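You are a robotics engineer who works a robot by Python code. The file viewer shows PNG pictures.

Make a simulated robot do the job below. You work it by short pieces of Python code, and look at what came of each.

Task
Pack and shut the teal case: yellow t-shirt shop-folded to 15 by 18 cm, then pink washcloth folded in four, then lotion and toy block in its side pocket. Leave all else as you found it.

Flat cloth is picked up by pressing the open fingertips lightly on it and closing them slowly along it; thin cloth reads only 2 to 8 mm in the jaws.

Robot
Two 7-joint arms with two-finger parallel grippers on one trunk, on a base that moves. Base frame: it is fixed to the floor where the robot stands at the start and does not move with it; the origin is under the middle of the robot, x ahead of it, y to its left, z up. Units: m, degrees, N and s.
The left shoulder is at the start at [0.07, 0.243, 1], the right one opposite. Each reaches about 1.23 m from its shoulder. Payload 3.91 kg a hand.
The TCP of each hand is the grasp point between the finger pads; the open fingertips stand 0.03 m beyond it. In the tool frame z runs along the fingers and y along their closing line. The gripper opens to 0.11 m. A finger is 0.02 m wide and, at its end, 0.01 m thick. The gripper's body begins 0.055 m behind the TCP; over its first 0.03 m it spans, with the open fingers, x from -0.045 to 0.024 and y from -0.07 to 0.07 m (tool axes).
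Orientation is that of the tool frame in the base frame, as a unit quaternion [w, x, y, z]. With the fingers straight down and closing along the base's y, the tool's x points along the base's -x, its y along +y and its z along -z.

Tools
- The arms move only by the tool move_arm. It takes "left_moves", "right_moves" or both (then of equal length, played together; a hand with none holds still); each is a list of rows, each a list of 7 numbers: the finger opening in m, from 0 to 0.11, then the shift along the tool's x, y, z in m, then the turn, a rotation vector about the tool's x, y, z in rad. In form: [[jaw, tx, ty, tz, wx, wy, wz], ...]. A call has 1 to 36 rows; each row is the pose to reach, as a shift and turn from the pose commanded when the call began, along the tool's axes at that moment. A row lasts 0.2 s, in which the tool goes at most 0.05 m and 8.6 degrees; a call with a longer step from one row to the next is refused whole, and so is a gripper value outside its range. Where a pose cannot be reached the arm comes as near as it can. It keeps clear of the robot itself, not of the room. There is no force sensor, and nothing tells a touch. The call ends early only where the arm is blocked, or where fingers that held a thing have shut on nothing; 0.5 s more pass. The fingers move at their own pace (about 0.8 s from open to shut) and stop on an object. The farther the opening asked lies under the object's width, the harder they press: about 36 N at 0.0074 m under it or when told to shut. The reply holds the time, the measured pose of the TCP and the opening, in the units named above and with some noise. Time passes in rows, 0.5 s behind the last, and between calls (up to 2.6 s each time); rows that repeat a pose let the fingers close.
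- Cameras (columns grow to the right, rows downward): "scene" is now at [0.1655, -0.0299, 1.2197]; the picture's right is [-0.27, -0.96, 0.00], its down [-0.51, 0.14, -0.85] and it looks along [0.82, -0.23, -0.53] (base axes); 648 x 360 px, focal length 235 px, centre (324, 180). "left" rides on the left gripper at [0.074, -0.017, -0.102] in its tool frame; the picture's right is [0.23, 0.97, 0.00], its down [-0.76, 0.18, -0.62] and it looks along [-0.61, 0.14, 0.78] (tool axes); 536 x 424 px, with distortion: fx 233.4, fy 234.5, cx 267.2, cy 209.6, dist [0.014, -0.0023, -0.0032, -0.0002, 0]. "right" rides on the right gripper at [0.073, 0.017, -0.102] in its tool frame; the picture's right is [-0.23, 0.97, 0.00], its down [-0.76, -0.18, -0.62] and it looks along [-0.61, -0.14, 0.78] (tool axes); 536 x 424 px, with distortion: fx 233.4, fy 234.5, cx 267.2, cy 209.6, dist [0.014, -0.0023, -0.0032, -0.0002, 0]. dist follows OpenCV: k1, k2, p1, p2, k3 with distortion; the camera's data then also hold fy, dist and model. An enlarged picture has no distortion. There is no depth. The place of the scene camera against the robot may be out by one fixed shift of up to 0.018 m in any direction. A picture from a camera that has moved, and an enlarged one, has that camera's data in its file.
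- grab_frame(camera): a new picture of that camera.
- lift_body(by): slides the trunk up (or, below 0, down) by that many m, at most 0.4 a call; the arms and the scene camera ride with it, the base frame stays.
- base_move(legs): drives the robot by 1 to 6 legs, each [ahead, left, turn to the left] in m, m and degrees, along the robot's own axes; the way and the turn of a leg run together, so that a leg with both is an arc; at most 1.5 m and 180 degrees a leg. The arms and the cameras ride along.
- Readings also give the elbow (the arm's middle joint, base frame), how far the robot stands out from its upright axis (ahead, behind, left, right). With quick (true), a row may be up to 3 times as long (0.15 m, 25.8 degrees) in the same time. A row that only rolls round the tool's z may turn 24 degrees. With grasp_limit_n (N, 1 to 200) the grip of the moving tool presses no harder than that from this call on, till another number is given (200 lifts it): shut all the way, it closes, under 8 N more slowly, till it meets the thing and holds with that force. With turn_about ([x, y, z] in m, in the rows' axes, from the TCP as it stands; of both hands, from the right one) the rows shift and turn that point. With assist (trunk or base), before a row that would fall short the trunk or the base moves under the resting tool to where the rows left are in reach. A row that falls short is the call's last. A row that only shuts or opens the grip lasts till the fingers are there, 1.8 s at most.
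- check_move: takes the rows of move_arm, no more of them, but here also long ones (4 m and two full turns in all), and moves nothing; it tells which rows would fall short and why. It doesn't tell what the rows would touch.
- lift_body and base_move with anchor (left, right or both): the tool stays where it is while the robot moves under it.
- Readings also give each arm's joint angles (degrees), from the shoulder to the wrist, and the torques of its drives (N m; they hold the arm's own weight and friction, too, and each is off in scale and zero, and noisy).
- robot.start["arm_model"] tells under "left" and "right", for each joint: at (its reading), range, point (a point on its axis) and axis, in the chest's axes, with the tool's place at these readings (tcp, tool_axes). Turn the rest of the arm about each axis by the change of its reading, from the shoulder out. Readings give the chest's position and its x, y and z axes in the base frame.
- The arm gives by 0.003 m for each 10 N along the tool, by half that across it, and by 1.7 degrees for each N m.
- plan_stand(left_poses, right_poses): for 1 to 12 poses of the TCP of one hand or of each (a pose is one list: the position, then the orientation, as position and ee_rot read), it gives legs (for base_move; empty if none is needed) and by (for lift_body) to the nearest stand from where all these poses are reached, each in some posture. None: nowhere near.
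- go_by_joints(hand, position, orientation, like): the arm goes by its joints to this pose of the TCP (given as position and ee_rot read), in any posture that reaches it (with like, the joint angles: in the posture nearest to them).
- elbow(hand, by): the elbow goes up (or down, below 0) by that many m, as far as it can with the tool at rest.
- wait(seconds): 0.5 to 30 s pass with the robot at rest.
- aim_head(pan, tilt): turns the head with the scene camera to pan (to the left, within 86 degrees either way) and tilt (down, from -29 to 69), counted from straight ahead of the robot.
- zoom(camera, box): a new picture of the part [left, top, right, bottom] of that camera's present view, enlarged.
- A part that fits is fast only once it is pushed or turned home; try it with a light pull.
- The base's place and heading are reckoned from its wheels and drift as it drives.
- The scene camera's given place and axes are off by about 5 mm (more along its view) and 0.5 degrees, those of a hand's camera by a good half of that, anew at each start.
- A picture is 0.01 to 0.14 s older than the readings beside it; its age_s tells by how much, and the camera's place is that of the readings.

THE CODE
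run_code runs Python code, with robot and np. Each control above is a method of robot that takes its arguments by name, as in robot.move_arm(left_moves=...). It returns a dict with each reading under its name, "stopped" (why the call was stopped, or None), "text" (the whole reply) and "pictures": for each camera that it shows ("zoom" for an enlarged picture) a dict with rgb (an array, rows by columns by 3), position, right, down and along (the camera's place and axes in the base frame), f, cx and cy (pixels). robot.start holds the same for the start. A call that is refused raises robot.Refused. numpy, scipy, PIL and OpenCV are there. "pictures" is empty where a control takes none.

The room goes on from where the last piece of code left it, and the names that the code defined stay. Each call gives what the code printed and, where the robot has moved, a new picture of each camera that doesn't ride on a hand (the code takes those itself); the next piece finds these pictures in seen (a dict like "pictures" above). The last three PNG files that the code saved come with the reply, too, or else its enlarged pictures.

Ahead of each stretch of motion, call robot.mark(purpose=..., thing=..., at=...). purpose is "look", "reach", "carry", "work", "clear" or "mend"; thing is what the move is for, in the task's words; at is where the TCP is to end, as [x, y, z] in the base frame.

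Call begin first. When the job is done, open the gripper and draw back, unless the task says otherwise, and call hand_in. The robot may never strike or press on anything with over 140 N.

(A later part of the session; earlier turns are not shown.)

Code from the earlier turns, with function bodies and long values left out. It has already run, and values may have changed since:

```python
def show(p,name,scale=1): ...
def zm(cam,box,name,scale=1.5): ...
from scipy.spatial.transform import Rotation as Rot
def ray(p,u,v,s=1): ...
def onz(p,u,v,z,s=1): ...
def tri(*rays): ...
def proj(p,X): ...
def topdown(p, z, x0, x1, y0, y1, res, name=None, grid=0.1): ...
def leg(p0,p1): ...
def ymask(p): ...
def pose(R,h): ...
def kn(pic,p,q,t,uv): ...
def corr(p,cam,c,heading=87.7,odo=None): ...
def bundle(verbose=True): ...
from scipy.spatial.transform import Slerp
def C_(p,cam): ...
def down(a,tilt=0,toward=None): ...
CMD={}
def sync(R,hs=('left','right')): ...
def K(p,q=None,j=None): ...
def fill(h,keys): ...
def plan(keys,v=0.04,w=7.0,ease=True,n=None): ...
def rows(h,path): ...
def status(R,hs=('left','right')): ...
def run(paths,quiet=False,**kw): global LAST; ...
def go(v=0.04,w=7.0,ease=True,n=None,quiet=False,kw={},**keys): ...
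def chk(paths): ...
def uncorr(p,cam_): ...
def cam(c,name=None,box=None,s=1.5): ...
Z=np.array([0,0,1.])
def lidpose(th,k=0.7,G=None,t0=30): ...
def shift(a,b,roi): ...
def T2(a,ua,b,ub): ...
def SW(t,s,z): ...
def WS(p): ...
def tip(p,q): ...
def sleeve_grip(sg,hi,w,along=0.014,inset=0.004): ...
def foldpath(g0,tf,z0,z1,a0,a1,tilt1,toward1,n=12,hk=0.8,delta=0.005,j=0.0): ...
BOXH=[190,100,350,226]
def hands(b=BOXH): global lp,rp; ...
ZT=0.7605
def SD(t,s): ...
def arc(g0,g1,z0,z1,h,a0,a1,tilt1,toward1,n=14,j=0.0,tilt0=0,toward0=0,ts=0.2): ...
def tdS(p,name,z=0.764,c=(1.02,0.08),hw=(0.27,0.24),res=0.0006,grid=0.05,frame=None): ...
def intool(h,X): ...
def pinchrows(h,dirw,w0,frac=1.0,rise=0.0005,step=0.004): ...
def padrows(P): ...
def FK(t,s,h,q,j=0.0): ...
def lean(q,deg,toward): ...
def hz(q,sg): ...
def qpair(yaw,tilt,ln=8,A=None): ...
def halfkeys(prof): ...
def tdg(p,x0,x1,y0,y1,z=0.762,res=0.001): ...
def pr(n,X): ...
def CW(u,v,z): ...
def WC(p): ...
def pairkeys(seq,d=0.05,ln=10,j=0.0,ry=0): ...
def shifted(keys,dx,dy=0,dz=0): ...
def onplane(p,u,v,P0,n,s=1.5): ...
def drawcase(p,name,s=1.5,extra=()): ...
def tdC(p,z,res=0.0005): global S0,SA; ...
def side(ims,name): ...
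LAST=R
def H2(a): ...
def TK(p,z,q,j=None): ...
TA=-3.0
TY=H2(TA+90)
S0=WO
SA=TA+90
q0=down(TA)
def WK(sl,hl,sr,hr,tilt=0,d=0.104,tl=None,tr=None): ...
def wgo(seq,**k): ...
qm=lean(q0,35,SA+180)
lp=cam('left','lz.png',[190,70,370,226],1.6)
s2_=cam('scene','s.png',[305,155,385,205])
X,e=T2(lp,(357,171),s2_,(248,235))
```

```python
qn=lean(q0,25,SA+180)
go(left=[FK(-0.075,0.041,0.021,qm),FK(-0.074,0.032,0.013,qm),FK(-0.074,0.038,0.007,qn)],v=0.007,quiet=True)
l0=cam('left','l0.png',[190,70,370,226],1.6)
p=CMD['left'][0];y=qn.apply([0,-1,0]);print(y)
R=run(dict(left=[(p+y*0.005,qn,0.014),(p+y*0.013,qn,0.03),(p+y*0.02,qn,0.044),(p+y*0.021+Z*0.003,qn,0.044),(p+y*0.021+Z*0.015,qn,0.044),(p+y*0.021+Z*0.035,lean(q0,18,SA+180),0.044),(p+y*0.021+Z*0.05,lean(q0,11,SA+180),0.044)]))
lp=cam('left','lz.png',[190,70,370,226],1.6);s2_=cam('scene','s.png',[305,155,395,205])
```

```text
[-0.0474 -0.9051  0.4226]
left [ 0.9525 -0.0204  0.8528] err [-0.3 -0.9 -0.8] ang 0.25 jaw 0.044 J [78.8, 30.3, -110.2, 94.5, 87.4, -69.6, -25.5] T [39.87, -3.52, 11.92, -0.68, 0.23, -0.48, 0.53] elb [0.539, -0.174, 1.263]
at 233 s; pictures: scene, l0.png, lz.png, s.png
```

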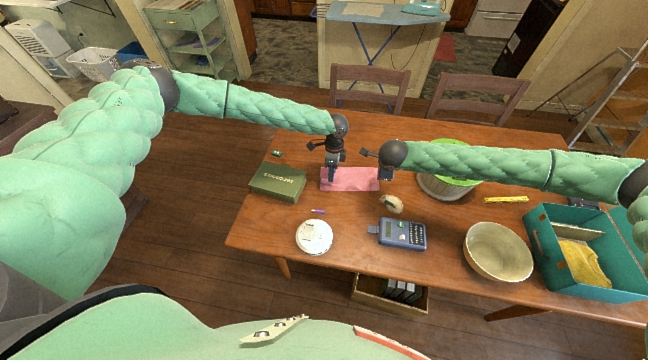

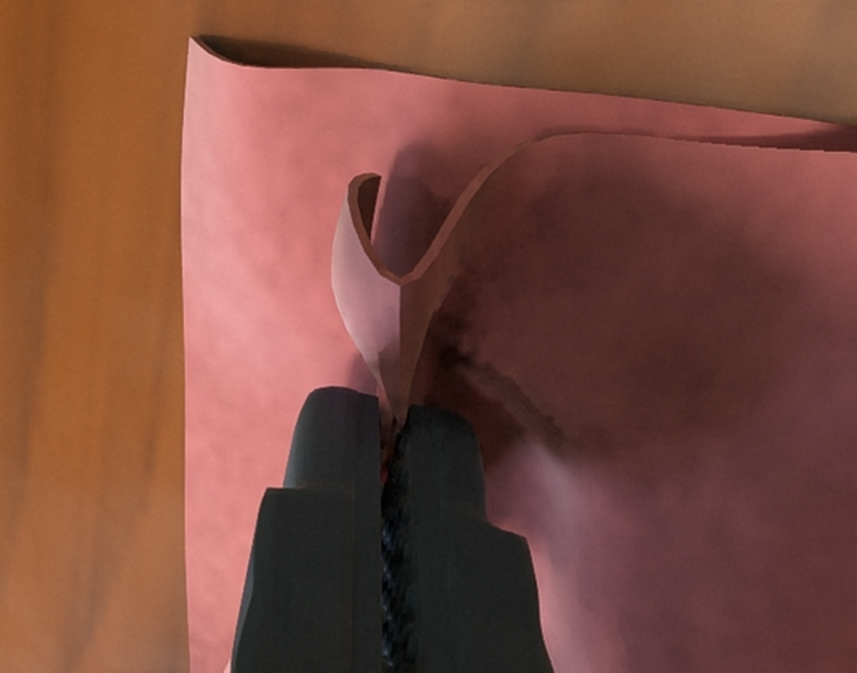

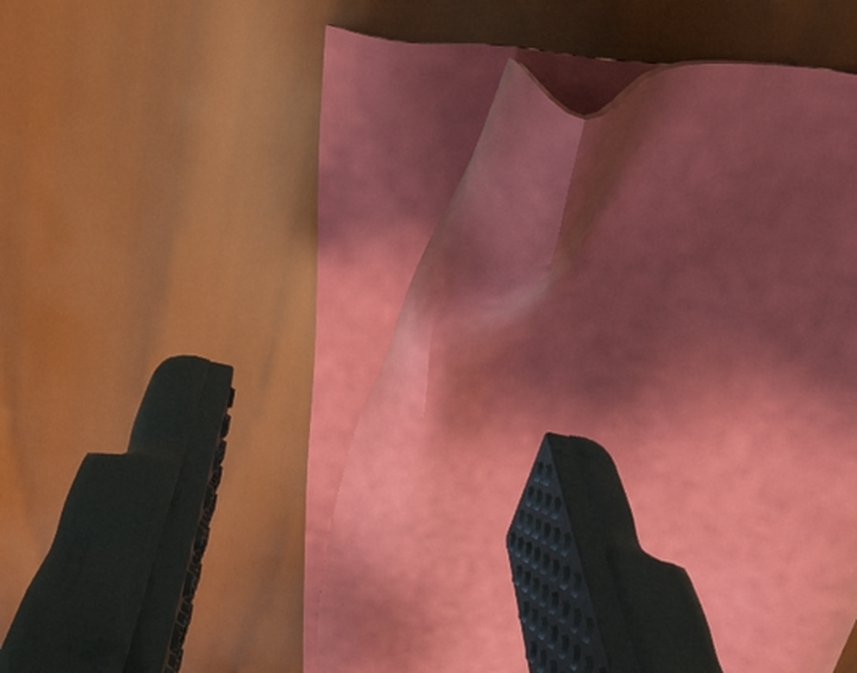

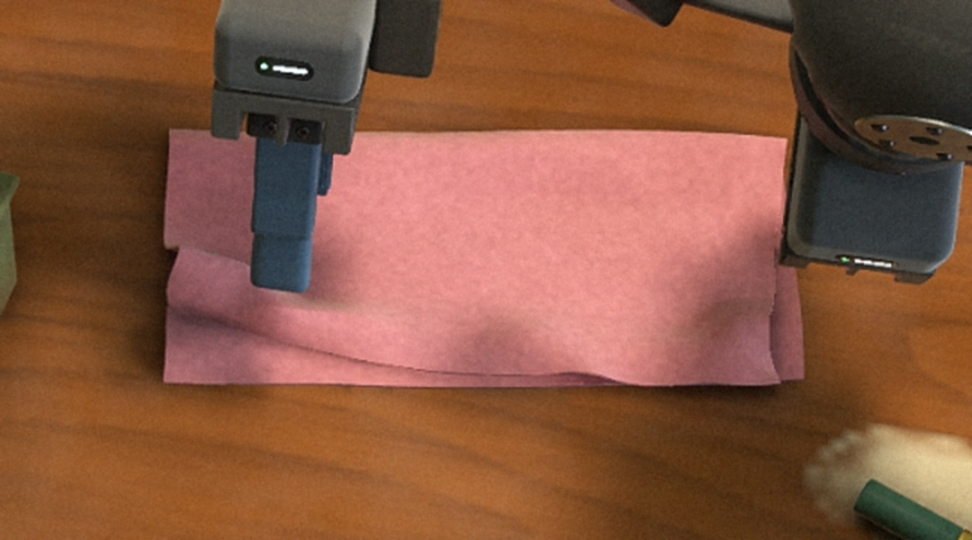

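```python
for n,a,b in (('apex',(587,119),(178,247)),('tip',(511,60),(167,303)),('nearL',(326,26),(164,381)),('foot',(665,67),(165,240))):
    X,e=T2(lp,a,s2_,b);pr(n,X)
pr('tip',onz(lp,511,60,0.765,1.6));pr('nearL',onz(lp,326,26,0.763,1.6));pr('apex',onz(lp,587,119,0.776,1.6));pr('apex2',onz(lp,550,280,0.772,1.6));pr('edge2',onz(lp,420,270,0.763,1.6));pr('near2',onz(lp,305,600,0.762,1.6))
for n,uv in dict(nearL=(164,381),nearM=(480,386),nearR=(804,379),foldL=(169,129),foldM=(480,130),foldR=(785,139),topR=(780,384)).items():pr(n,onz(s2_,*uv,0.762 if 'near' in n else 0.768,1.5))
```

```text
apex [-0.1199  0.0394] 0.0215
tip [-0.1219  0.0254] 0.0033
nearL [-0.1174 -0.0069] -0.0027
foot [-0.1276  0.0491] 0.0113
tip [-0.1202  0.0261] 0.0045
nearL [-0.1169 -0.0054] 0.0025
apex [-0.117   0.0405] 0.0155
apex2 [-0.09    0.0436] 0.0115
edge2 [-0.082   0.0204] 0.0025
near2 [0.0024 0.014 ] 0.0015
nearL [-0.1182 -0.0103] 0.0015
nearM [-0.0003  0.0084] 0.0015
nearR [0.1198 0.0332] 0.0015
foldL [-0.1384  0.1072] 0.0075
foldM [-0.0146  0.1288] 0.0075
foldR [0.1069 0.1457] 0.0075
topR [0.1101 0.025 ] 0.0075
at 233 s; pictures: none, as the robot has not moved
```

```python
robot.mark(purpose='work',thing='pink washcloth',at=SW(-0.113,0.045,ZT+0.032).tolist())
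sync(LAST,['left'])
q1=down(TA+10);D1=H2(TA+100)
go(left=[FK(-0.108,0.048,0.04,q1,0.026),FK(-0.113,0.050,0.018,q1,0.026),FK(-0.1125,0.046,0.0008,q1,0.026)],v=[0.02,0.012,0.006])
l0=cam('left','l0.png',BOXH,1.4)
p=CMD['left'][0]
R=run(dict(left=[(p-D1*0.003,q1,0.030),(p-D1*0.005,q1,0.034),(p-D1*0.007,q1,0.038),(p-D1*0.008,q1,0.042),(p-D1*0.008,q1,0.042),(p-D1*0.008+Z*0.008,q1,0.042),(p-D1*0.008+Z*0.03,q1,0.042),(p-D1*0.008+Z*0.045,q1,0.042)]))
lp=cam('left','lz.png',[170,70,390,244],1.6);s2_=cam('scene','s.png',[305,155,395,205])
```

```text
left [ 0.9153 -0.0024  0.7929] err [0.2 0.8 1.6] ang 0.16 jaw 0.0259 J [75.7, 32.6, -112.5, 94.0, 73.5, -61.2, -12.2] T [36.78, -2.32, 9.31, -0.08, 0.04, -0.27, 0.55] elb [0.518, -0.19, 1.239]
left [ 0.9161 -0.0112  0.8364] err [ 0.1 -0.1  0.1] ang 0.25 jaw 0.0424 J [78.8, 34.3, -112.3, 98.6, 74.8, -63.5, -10.5] T [37.86, -2.65, 10.84, -0.77, 0.04, -0.38, 0.52] elb [0.505, -0.191, 1.264]
at 237 s; pictures: scene, l0.png, lz.png, s.png
```

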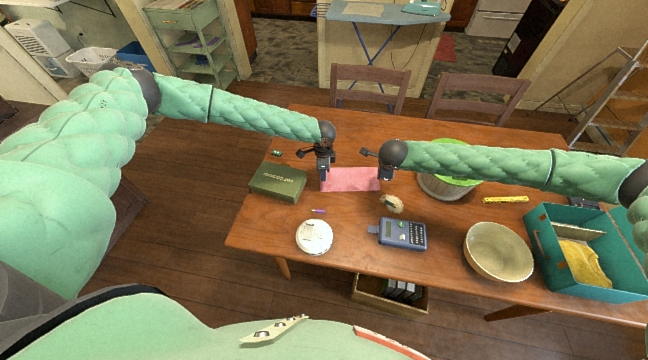

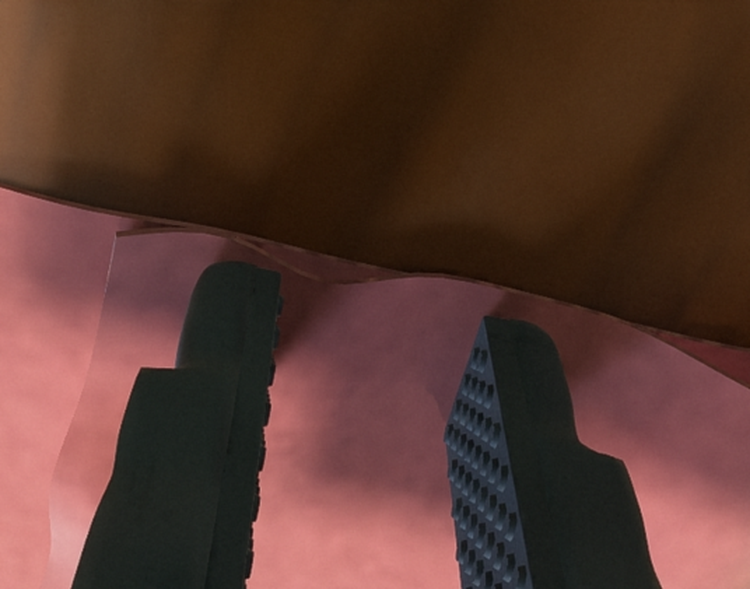

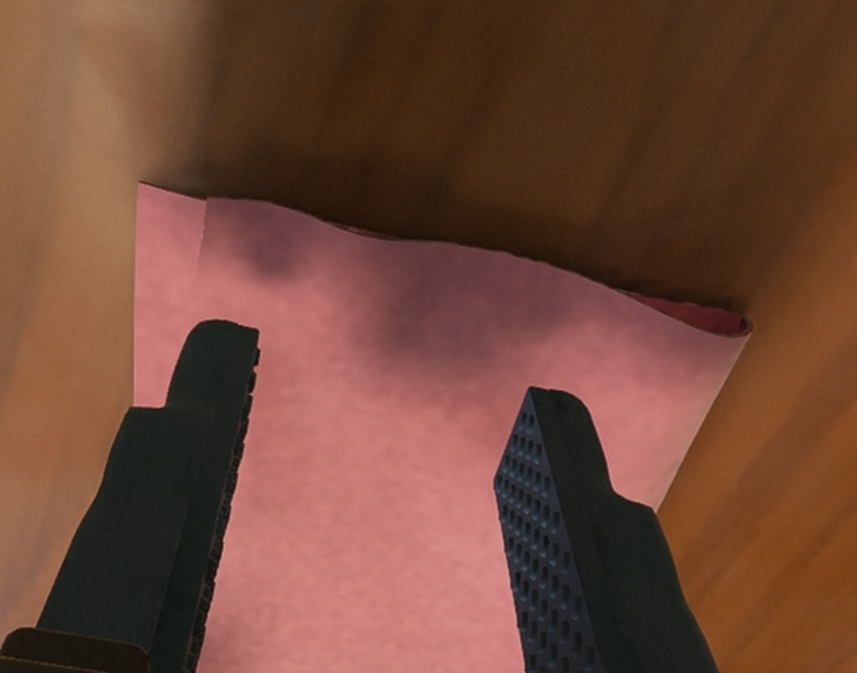

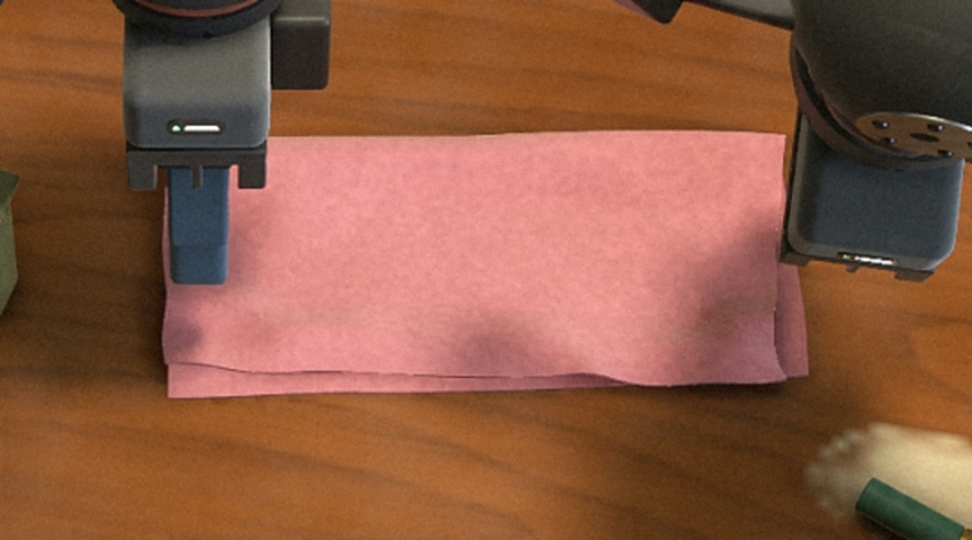

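```python
import inspect
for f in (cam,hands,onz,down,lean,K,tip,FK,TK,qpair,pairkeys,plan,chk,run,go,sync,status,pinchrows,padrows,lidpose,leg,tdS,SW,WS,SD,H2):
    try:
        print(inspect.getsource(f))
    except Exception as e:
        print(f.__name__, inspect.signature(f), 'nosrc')
s0=cam('scene','s0')
```

```text
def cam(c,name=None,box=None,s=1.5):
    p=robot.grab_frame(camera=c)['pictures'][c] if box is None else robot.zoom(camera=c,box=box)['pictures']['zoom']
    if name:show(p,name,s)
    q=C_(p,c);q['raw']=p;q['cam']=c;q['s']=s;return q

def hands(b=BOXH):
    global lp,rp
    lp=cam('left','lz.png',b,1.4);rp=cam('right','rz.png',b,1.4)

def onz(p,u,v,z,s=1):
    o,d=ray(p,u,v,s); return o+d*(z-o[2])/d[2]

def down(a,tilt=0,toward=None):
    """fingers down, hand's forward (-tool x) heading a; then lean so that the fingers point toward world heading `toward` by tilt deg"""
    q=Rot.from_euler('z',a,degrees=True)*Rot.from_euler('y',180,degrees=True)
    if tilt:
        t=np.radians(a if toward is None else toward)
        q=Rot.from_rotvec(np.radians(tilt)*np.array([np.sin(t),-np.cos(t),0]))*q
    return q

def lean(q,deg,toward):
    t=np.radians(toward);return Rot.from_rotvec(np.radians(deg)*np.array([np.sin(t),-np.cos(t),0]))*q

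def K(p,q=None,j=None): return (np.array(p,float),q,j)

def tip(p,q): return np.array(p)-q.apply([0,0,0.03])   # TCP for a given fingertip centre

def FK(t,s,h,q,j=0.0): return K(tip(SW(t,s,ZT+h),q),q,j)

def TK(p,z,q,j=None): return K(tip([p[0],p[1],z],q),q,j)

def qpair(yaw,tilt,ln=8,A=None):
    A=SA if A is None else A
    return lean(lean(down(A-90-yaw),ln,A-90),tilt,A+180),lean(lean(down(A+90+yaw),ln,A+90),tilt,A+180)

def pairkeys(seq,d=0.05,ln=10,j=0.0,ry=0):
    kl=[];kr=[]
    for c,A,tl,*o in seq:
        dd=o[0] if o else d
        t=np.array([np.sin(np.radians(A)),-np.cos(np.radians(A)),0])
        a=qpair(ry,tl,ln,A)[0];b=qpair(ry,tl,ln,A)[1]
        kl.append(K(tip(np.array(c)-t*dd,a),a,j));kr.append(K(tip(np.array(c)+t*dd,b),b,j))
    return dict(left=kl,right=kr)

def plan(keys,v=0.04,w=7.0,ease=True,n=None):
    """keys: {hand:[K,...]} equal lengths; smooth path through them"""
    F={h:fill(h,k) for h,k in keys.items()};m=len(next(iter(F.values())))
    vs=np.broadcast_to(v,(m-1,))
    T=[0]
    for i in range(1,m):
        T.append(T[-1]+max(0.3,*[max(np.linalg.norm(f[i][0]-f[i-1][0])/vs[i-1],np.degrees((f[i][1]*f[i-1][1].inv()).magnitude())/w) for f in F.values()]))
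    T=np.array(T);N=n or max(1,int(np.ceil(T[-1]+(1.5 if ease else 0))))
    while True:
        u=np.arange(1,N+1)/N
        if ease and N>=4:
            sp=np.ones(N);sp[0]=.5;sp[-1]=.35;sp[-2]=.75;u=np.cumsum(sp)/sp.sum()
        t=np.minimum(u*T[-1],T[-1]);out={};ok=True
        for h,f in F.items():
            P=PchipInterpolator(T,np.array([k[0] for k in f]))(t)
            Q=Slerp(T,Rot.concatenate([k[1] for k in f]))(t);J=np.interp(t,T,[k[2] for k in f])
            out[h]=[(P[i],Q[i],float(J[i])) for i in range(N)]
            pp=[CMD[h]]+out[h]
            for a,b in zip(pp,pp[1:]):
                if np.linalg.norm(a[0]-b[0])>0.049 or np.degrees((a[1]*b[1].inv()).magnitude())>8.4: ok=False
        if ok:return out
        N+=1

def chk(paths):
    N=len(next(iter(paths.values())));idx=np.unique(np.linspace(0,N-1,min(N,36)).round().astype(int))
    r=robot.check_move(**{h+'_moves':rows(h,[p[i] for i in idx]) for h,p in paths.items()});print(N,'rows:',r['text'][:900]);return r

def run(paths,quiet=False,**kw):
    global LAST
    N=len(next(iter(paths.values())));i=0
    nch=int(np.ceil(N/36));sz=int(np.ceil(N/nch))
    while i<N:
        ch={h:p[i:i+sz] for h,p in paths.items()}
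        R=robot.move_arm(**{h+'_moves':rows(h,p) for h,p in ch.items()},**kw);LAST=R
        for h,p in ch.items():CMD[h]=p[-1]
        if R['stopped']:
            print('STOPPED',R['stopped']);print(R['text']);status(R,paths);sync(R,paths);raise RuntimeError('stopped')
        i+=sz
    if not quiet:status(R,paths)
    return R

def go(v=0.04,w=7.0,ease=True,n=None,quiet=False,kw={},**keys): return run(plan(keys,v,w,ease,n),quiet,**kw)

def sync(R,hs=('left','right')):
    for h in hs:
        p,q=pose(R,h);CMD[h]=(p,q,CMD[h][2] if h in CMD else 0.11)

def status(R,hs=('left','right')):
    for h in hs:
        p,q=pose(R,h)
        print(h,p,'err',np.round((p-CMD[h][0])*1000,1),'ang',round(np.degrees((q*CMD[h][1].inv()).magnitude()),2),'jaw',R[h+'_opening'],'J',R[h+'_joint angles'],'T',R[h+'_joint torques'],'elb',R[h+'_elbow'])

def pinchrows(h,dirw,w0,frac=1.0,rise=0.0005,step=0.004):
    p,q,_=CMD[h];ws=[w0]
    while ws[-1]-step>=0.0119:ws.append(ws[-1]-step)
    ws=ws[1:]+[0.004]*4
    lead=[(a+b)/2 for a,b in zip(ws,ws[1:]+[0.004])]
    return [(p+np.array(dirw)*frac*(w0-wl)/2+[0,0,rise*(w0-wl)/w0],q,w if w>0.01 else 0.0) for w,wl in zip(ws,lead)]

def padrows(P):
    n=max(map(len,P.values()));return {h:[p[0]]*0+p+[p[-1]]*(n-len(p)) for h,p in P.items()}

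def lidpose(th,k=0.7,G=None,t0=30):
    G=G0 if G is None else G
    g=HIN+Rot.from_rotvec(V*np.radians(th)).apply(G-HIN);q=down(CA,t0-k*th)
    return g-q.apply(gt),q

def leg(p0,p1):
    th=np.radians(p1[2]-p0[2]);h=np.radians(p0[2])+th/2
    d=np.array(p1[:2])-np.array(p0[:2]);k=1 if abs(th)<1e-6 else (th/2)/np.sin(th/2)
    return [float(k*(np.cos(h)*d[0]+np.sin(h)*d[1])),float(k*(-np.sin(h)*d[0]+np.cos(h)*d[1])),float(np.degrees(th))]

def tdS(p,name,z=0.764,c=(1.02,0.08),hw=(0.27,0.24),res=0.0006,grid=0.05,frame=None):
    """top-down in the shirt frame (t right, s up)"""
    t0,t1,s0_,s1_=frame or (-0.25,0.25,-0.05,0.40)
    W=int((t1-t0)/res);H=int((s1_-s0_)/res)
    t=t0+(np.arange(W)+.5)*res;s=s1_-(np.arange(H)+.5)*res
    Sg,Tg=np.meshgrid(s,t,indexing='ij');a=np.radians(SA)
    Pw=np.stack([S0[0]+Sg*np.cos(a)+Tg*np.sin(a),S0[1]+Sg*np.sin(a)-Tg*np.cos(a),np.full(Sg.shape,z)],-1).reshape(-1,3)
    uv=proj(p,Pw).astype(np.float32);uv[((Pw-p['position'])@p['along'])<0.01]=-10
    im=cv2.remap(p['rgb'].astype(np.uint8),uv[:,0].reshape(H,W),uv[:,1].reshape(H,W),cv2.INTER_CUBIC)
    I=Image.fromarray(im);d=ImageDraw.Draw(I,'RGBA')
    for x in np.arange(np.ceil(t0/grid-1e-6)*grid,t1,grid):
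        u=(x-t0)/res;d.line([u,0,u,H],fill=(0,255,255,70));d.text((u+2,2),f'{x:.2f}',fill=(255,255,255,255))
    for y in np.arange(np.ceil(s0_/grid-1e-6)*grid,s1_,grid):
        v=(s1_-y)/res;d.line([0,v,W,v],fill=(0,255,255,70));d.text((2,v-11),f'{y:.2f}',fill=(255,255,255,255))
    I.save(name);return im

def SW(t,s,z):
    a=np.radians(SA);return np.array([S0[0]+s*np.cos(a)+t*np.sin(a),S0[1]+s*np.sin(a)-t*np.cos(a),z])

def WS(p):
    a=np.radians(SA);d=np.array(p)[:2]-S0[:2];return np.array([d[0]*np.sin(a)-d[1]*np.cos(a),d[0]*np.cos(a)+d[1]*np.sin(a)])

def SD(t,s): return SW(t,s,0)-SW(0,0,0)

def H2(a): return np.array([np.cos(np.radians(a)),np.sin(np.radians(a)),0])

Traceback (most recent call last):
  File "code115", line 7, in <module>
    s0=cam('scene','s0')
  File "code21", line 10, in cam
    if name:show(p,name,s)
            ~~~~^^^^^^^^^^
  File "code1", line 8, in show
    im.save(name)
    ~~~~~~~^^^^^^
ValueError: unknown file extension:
at 237 s; pictures: none, as the robot has not moved
```

```python
s0=cam('scene','s0.png',None,2)
s2=cam('scene','s2.png',[295,140,405,210],1.5)
tdS(s2,'td.png',z=0.763,frame=(-0.2,0.2,-0.07,0.22),res=0.0004)
print(SA,S0,ZT)
```

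```text
87.0 [ 1.025 -0.055  0.   ] 0.7605
at 237 s; pictures: s0.png, s2.png, td.png
```

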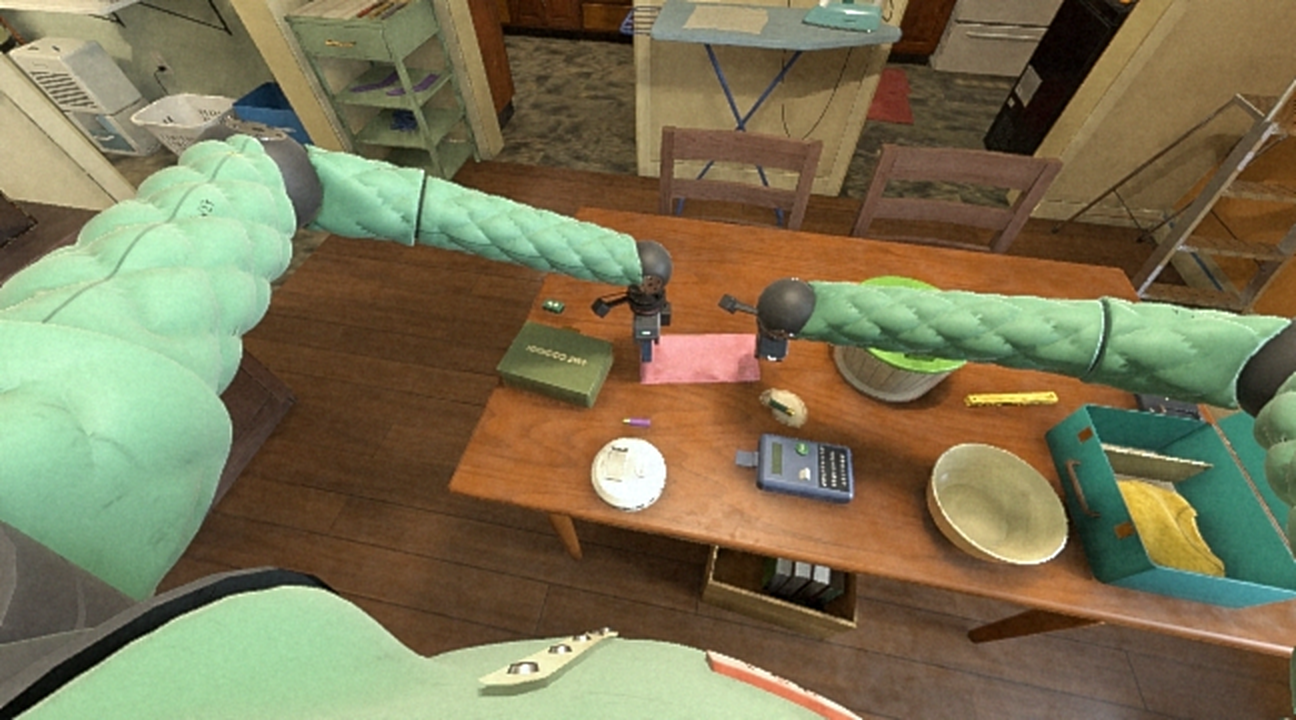

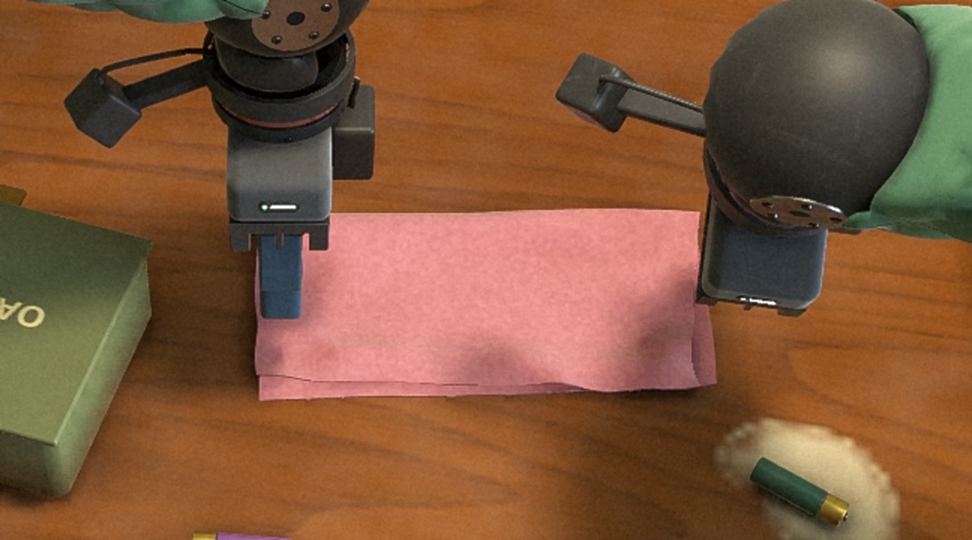

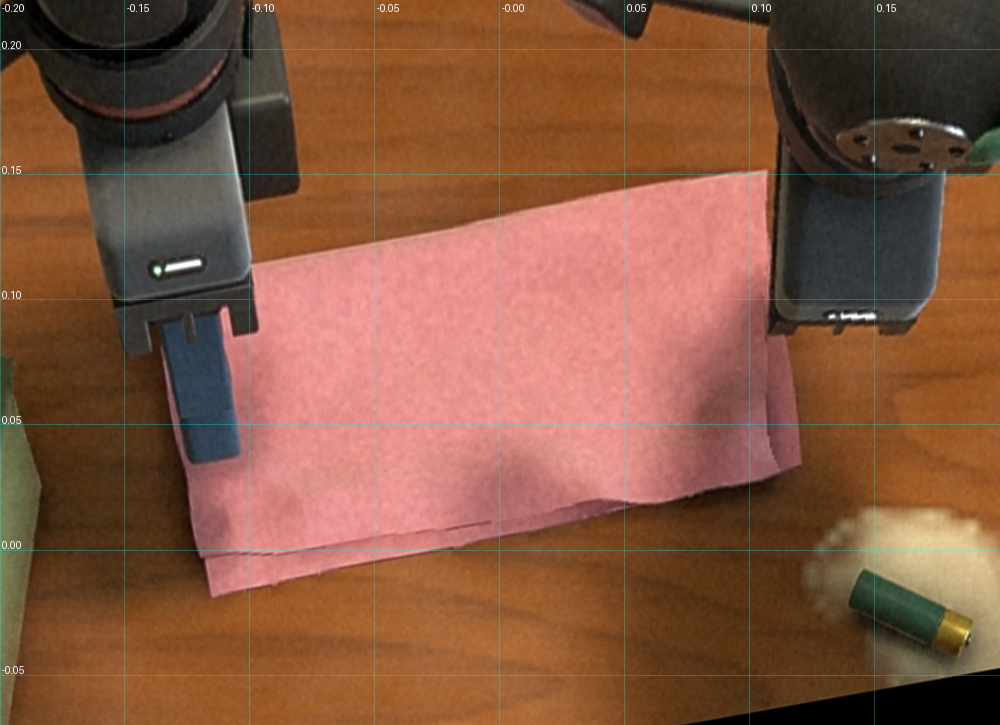

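```python
l0=cam('left');r0=cam('right')
tdS(l0,'tdl.png',z=0.763,frame=(-0.2,0.2,-0.07,0.22),res=0.0004)
tdS(r0,'tdr.png',z=0.763,frame=(-0.2,0.2,-0.07,0.22),res=0.0004)
status(LAST)
AW=187.5;cW=SW(-0.0085,0.070,0)
def wk(h,d=0.042,j=0.042,ln=10): return pairkeys([(cW+[0,0,ZT+h],AW,0,d)],ln=ln,j=j)
k1=wk(0.085,0.06);k2=wk(0.04)
P=plan({h:k1[h]+k2[h] for h in k1});chk(P)
for i in range(0,len(P['left']),2): print(i,P['left'][i][0].round(3),P['right'][i][0].round(3))
```

```text
left [ 0.9161 -0.0112  0.8364] err [ 0.1 -0.1  0.1] ang 0.25 jaw 0.0424 J [78.8, 34.3, -112.3, 98.6, 74.8, -63.5, -10.5] T [37.86, -2.65, 10.84, -0.77, 0.04, -0.38, 0.52] elb [0.505, -0.191, 1.264]
right [ 1.1399 -0.0085  0.881 ] err [ 1.3  0.  -0.6] ang 0.19 jaw 0.0502 J [69.1, 39.6, -99.9, 109.8, -143.5, 69.3, -5.2] T [36.44, 2.37, 16.51, 11.4, -0.73, 0.38, 0.31] elb [1.579, -0.284, 1.205]
16 rows: left hand would fall short: row 6 (row 6: the arm would meet the other arm; short by 0.009 m and 5.0 degrees; the last pose is in reach with the trunk moved by -0.05 m; with assist the robot looks for a place from which the rows are in reach)
0 [ 0.925 -0.015  0.84 ] [1.129 0.001 0.882]
2 [ 0.956 -0.029  0.854] [1.094 0.032 0.881]
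4 [ 0.981 -0.038  0.864] [1.066 0.054 0.881]
6 [ 1.001 -0.044  0.87 ] [1.044 0.068 0.881]
8 [ 1.015 -0.047  0.873] [1.027 0.076 0.88 ]
10 [ 1.024 -0.049  0.875] [1.017 0.079 0.878]
12 [ 1.028 -0.049  0.875] [1.012 0.08  0.876]
14 [ 1.027 -0.038  0.846] [1.013 0.069 0.846]
at 237 s; pictures: scene, tdl.png, tdr.png
```

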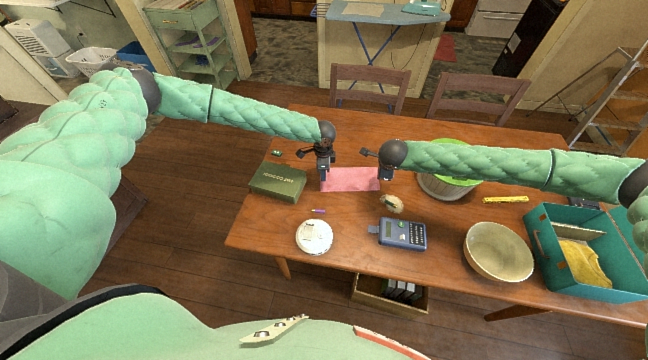

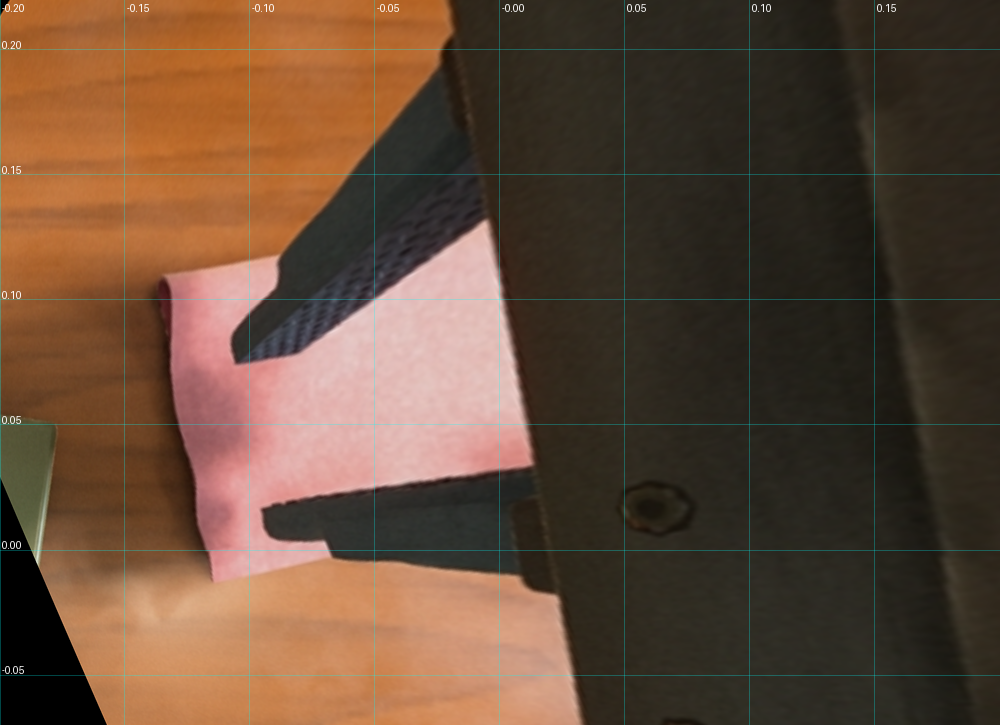

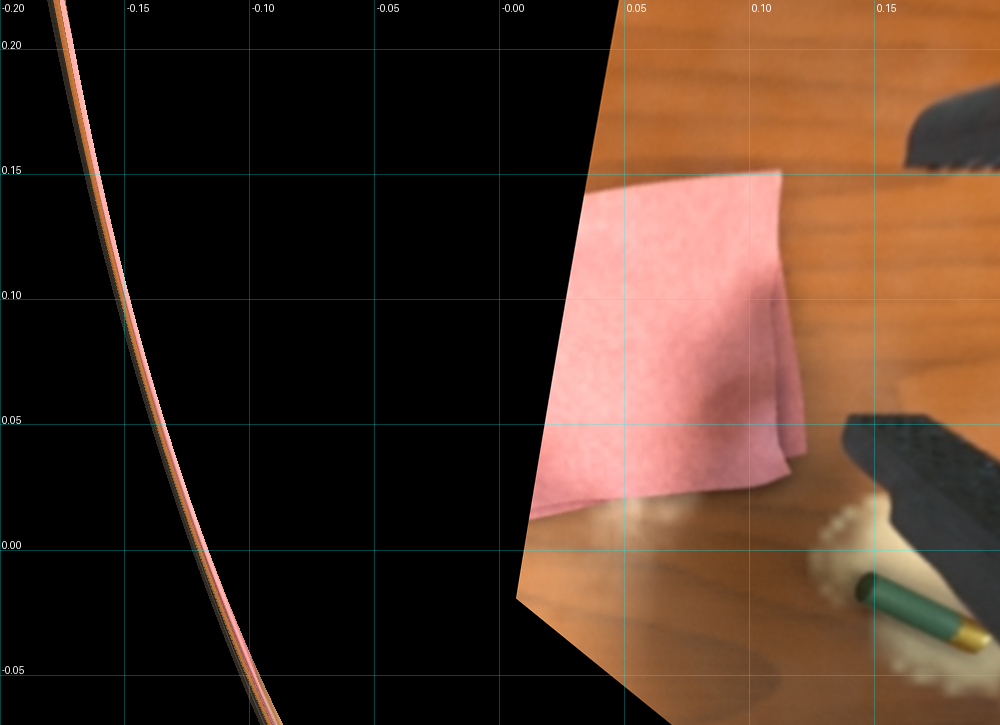

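```python
cW=SW(-0.006,0.071,0)
k1=wk(0.07,0.055);k2=wk(0.03)
def mid(h,p,f):
    q=Slerp([0,1],Rot.concatenate([CMD[h][1],k1[h][0][1]]))(f);return K(p,q,0.042)
km=dict(left=[mid('left',[0.965,-0.035,0.86],0.65)],right=[mid('right',[1.085,0.06,0.88],0.65)])
P=plan({h:km[h]+k1[h]+k2[h] for h in k1},w=7.5);chk(P)
for i in range(0,len(P['left']),2): print(i,P['left'][i][0].round(3),P['right'][i][0].round(3))
```

```text
15 rows: every row is in reach
0 [ 0.916 -0.013  0.839] [ 1.138 -0.003  0.882]
2 [ 0.923 -0.02   0.847] [1.131 0.018 0.881]
4 [ 0.935 -0.026  0.854] [1.118 0.036 0.881]
6 [ 0.951 -0.031  0.859] [1.101 0.051 0.881]
8 [ 0.969 -0.036  0.86 ] [1.081 0.062 0.88 ]
10 [ 1.006 -0.041  0.86 ] [1.041 0.071 0.874]
12 [ 1.031 -0.043  0.86 ] [1.015 0.076 0.86 ]
14 [ 1.029 -0.031  0.82 ] [1.017 0.063 0.82 ]
at 237 s; pictures: scene
```

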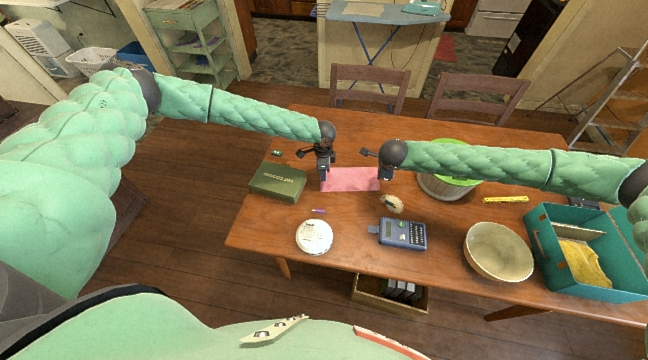

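```python
robot.mark(purpose='reach',thing='pink washcloth',at=[float(x) for x in wk(0.002)['left'][0][0]])
run(P,grasp_limit_n=25)
l0=cam('left','l0.png',None,2);r0=cam('right','r0.png',None,2)
s2=cam('scene','s2.png',[295,140,405,210],1.5)
```

```text
left [ 1.0295 -0.0301  0.82  ] err [ 0.6  0.5 -0. ] ang 0.38 jaw 0.0424 J [68.9, 26.3, -102.3, 98.6, 56.1, -72.2, 91.1] T [37.36, -3.01, 11.66, 2.4, -0.14, -0.4, 0.57] elb [0.574, -0.184, 1.18]
right [1.0169 0.0636 0.8194] err [ 0.3  0.6 -0.6] ang 0.28 jaw 0.0413 J [60.0, 17.5, -81.8, 74.6, -110.6, 87.9, 46.4] T [44.65, -3.06, 15.52, 12.54, -0.14, 0.52, 0.26] elb [1.393, -0.226, 1.109]
at 241 s; pictures: scene, l0.png, r0.png, s2.png
```

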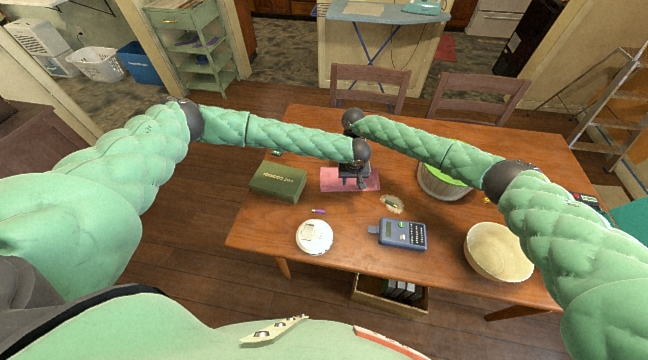

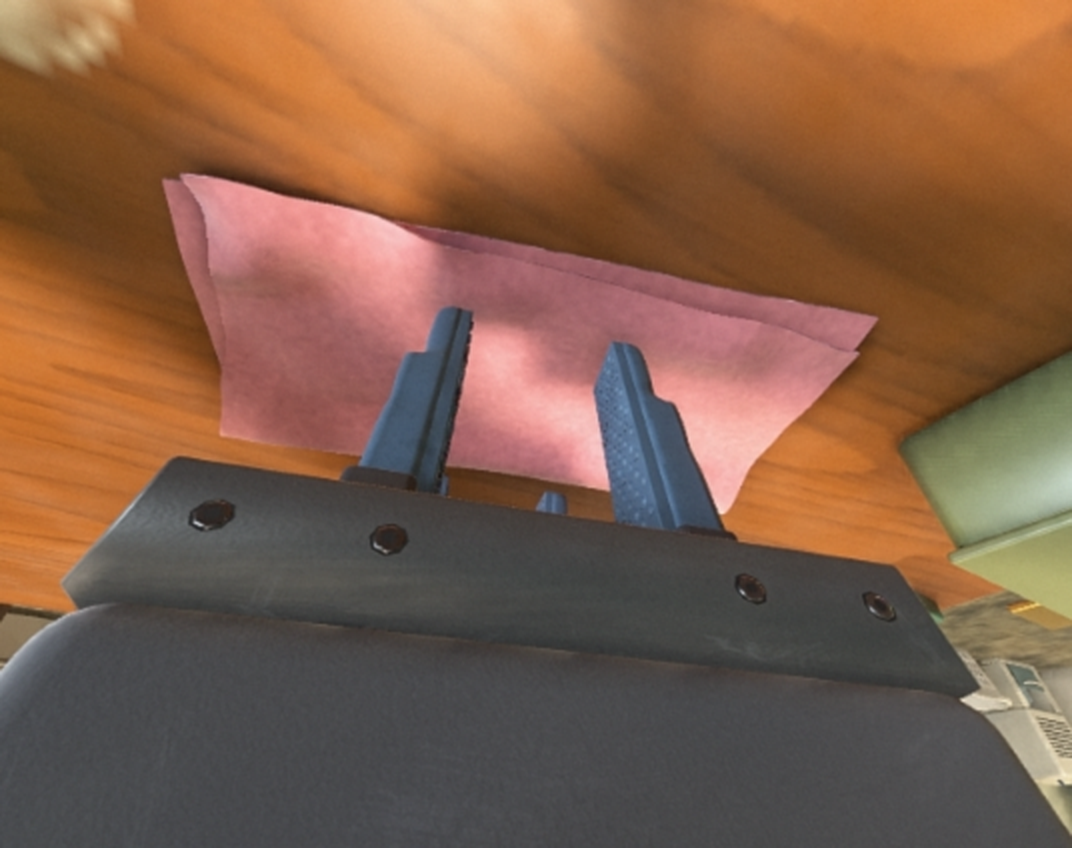

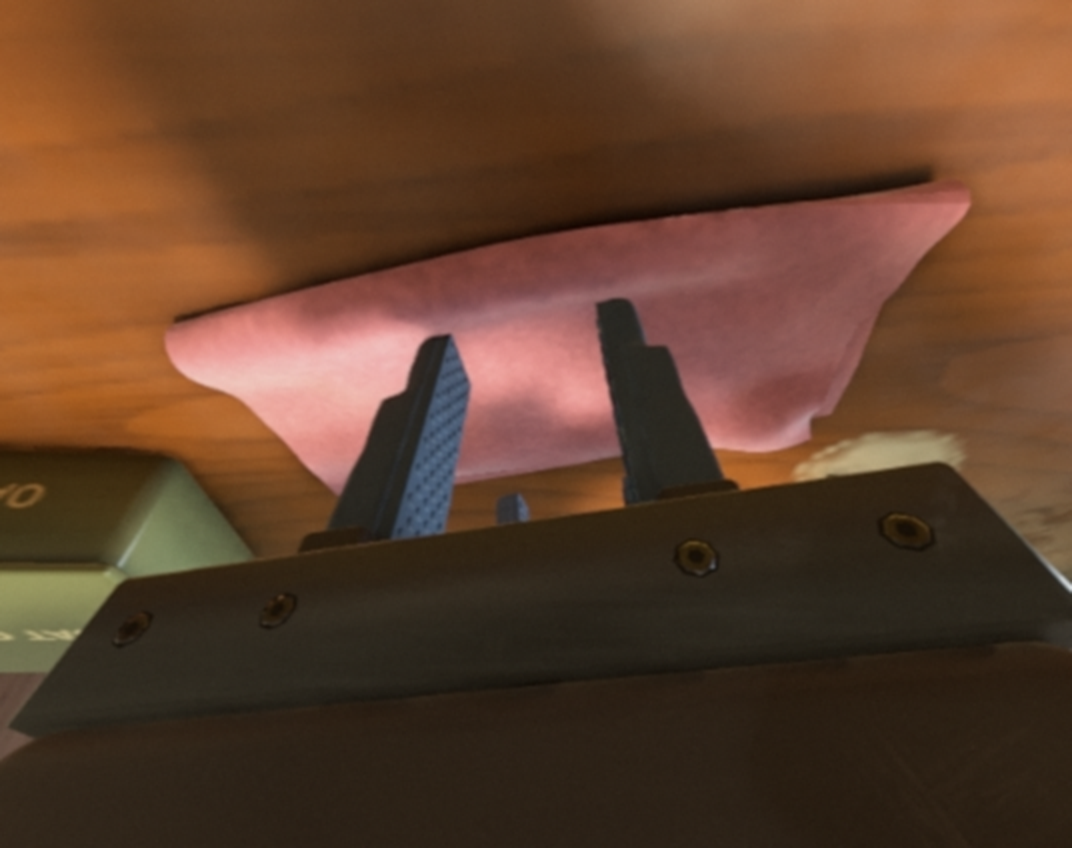

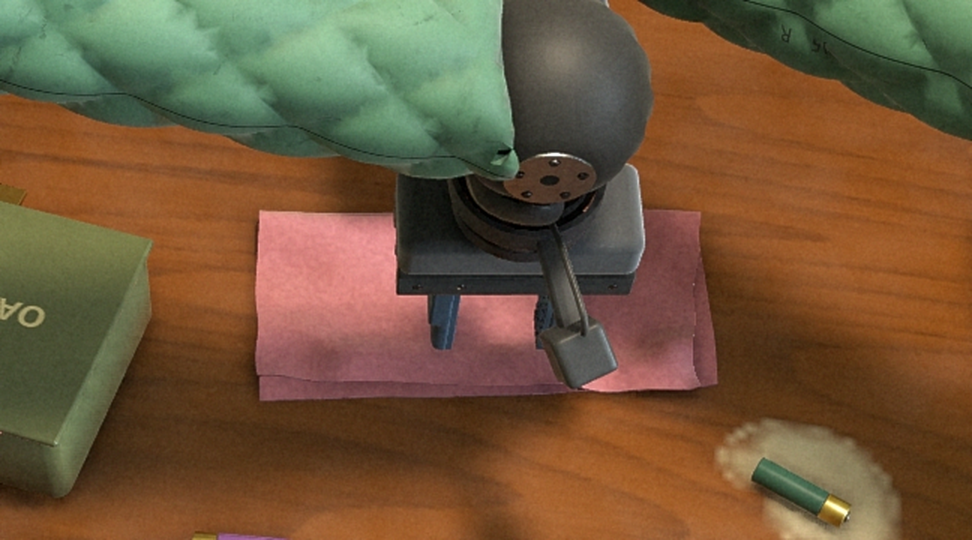

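```python
print('L cam: botR',WS(onz(l0,163,180,0.762,2)),'topR',WS(onz(l0,181,175,0.768,2)),'botL',WS(onz(l0,878,318,0.762,2)),'topL',WS(onz(l0,858,352,0.764,2)))
print('near edge mid bot',WS(onz(l0,540,250,0.762,2)),'top',WS(onz(l0,540,265,0.764,2)))
print('R cam: foldL',WS(onz(r0,168,330,0.766,2)),'foldR',WS(onz(r0,965,188,0.767,2)),'mid',WS(onz(r0,530,237,0.765,2)))
print('scene: foldL',WS(onz(s2,260,211,0.769,1.5)),'foldR',WS(onz(s2,700,212,0.77,1.5)))
k=wk(0.002)
for h in k: print(h,WS(k[h][0][0]+k[h][0][1].apply([0,0,0.03])))
tdS(l0,'tdl.png',z=0.763,frame=(-0.2,0.2,-0.07,0.22),res=0.0004)
tdS(r0,'tdr.png',z=0.766,frame=(-0.2,0.2,-0.07,0.22),res=0.0004)
```

```text
L cam: botR [0.1219 0.0388] topR [0.1133 0.0309] botL [-0.1098 -0.0134] topL [-0.1144 -0.0005]
near edge mid bot [0.0103 0.012 ] top [0.0086 0.0157]
R cam: foldL [-0.1358  0.1074] foldR [0.1133 0.1409] mid [-0.0112  0.1334]
scene: foldL [-0.1381  0.1032] foldR [0.1055 0.1453]
left [0.0017 0.0297]
right [-0.0137  0.1123]
at 241 s; pictures: tdl.png, tdr.png
```

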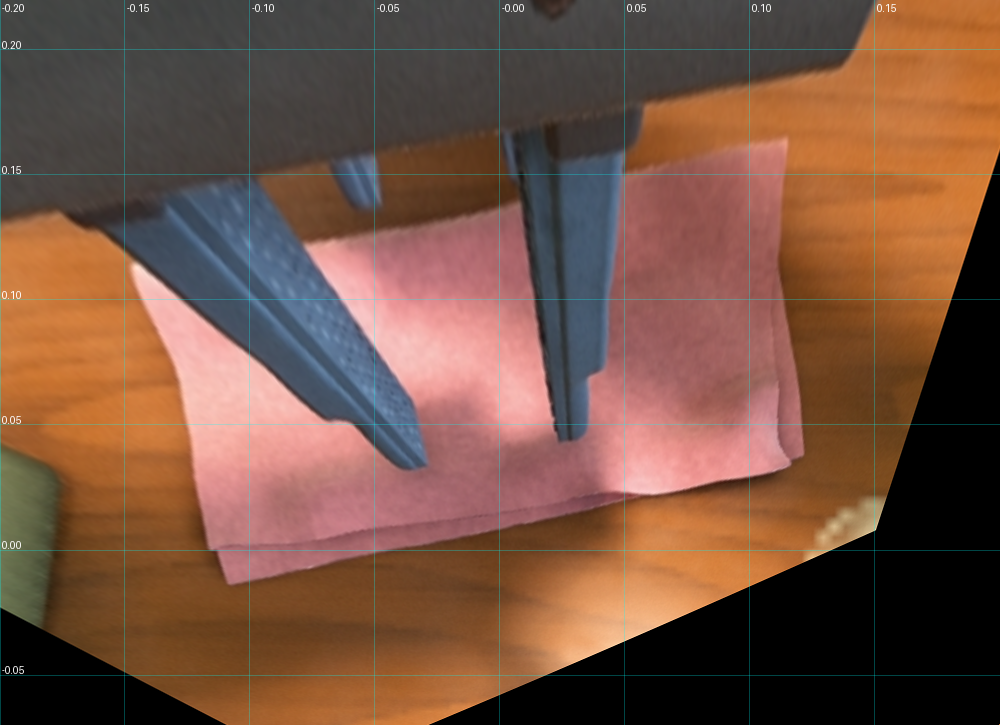

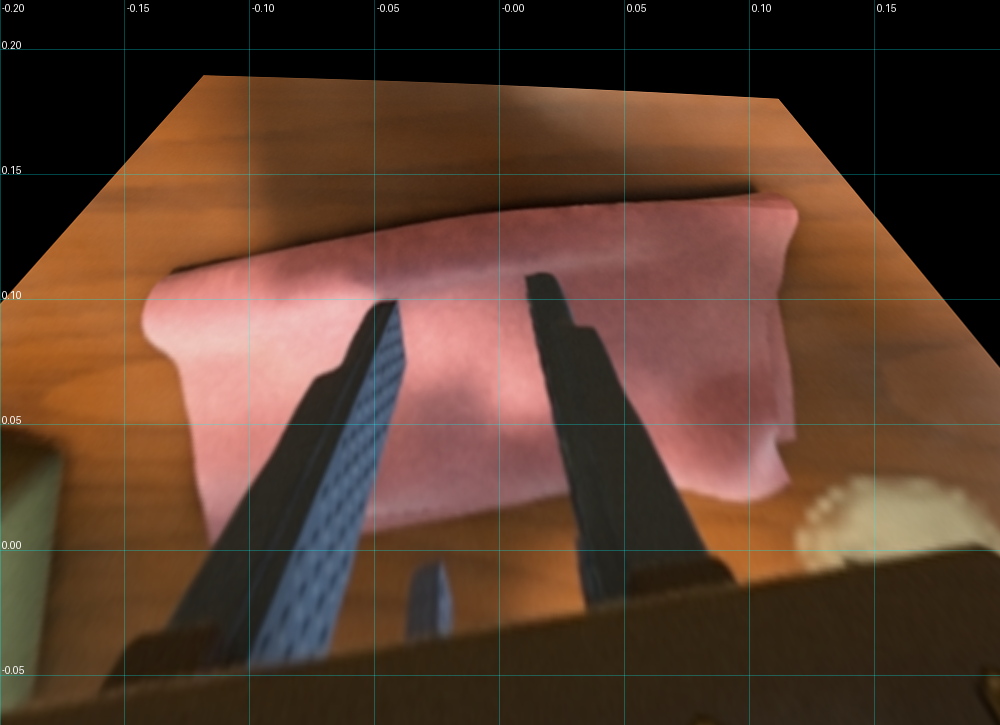

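```python
cW=SW(-0.006,0.073,0);DW=0.044
ka=wk(0.010,DW);kb=wk(0.0015,DW)
go(v=[0.012,0.004],**{h:ka[h]+kb[h] for h in ka})
l0=cam('left','l0.png',[130,90,400,290],1.4);r0=cam('right','r0.png',[130,90,400,290],1.4)
```

```text
left [ 1.0296 -0.0301  0.7937] err [0.3 0.5 2.2] ang 0.3 jaw 0.0424 J [67.0, 25.6, -102.6, 96.4, 54.7, -70.8, 90.6] T [34.32, -3.07, 8.65, 0.98, 0.04, -0.32, 0.5] elb [0.58, -0.189, 1.164]
right [1.0172 0.0668 0.7926] err [ 0.8 -0.2  1.1] ang 0.32 jaw 0.0413 J [58.9, 16.4, -82.4, 71.5, -111.4, 86.0, 44.8] T [41.54, -3.13, 13.81, 11.38, -0.17, 0.39, 0.22] elb [1.383, -0.229, 1.099]
at 242 s; pictures: scene, l0.png, r0.png
```

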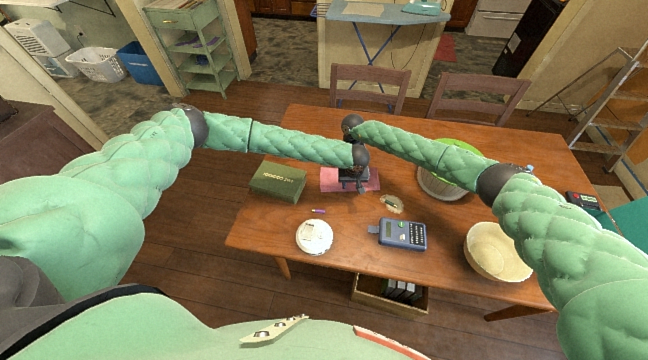

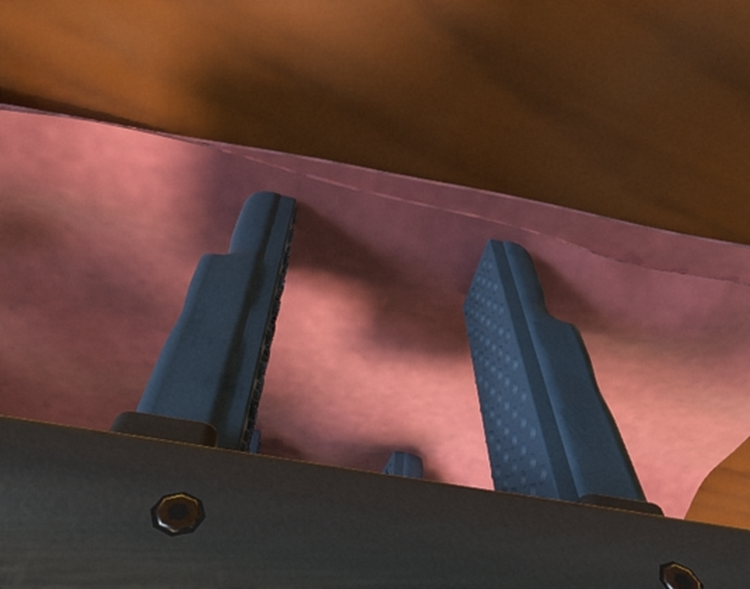

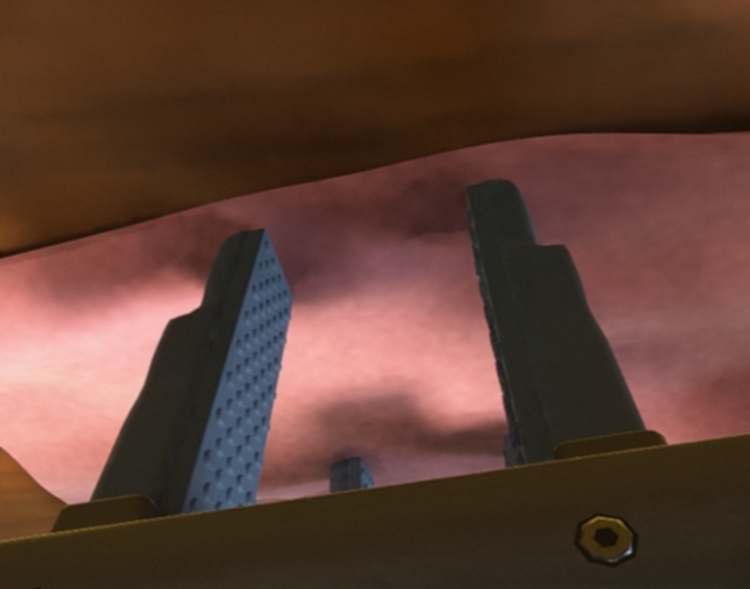

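```python
robot.mark(purpose='work',thing='pink washcloth',at=[float(x) for x in CMD['left'][0]])
P=padrows({h:pinchrows(h,[0,0,0],0.042,0,0.0008,0.0033) for h in ('left','right')})
print([round(r[2],4) for r in P['left']])
run(P)
l0=cam('left','l0.png',[130,90,400,290],1.4);r0=cam('right','r0.png',[130,90,400,290],1.4)
s2=cam('scene','s2.png',[295,140,405,210],1.5)
```

```text
[0.0387, 0.0354, 0.0321, 0.0288, 0.0255, 0.0222, 0.0189, 0.0156, 0.0123, 0.0, 0.0, 0.0, 0.0]
left [ 1.0299 -0.0297  0.7943] err [0.6 0.9 2. ] ang 0.18 jaw 0.0038 J [66.9, 25.6, -102.4, 96.5, 54.2, -71.2, 90.9] T [35.05, -3.27, 8.49, 3.26, 0.22, -0.2, 0.52] elb [0.58, -0.189, 1.163]
right [1.0167 0.0669 0.7927] err [ 0.3 -0.1  0.4] ang 0.3 jaw 0.0027 J [58.9, 16.5, -82.3, 71.5, -111.2, 85.8, 45.0] T [42.03, -2.57, 13.47, 11.72, -0.36, 0.18, 0.29] elb [1.383, -0.229, 1.099]
at 248 s; pictures: scene, l0.png, r0.png, s2.png
```

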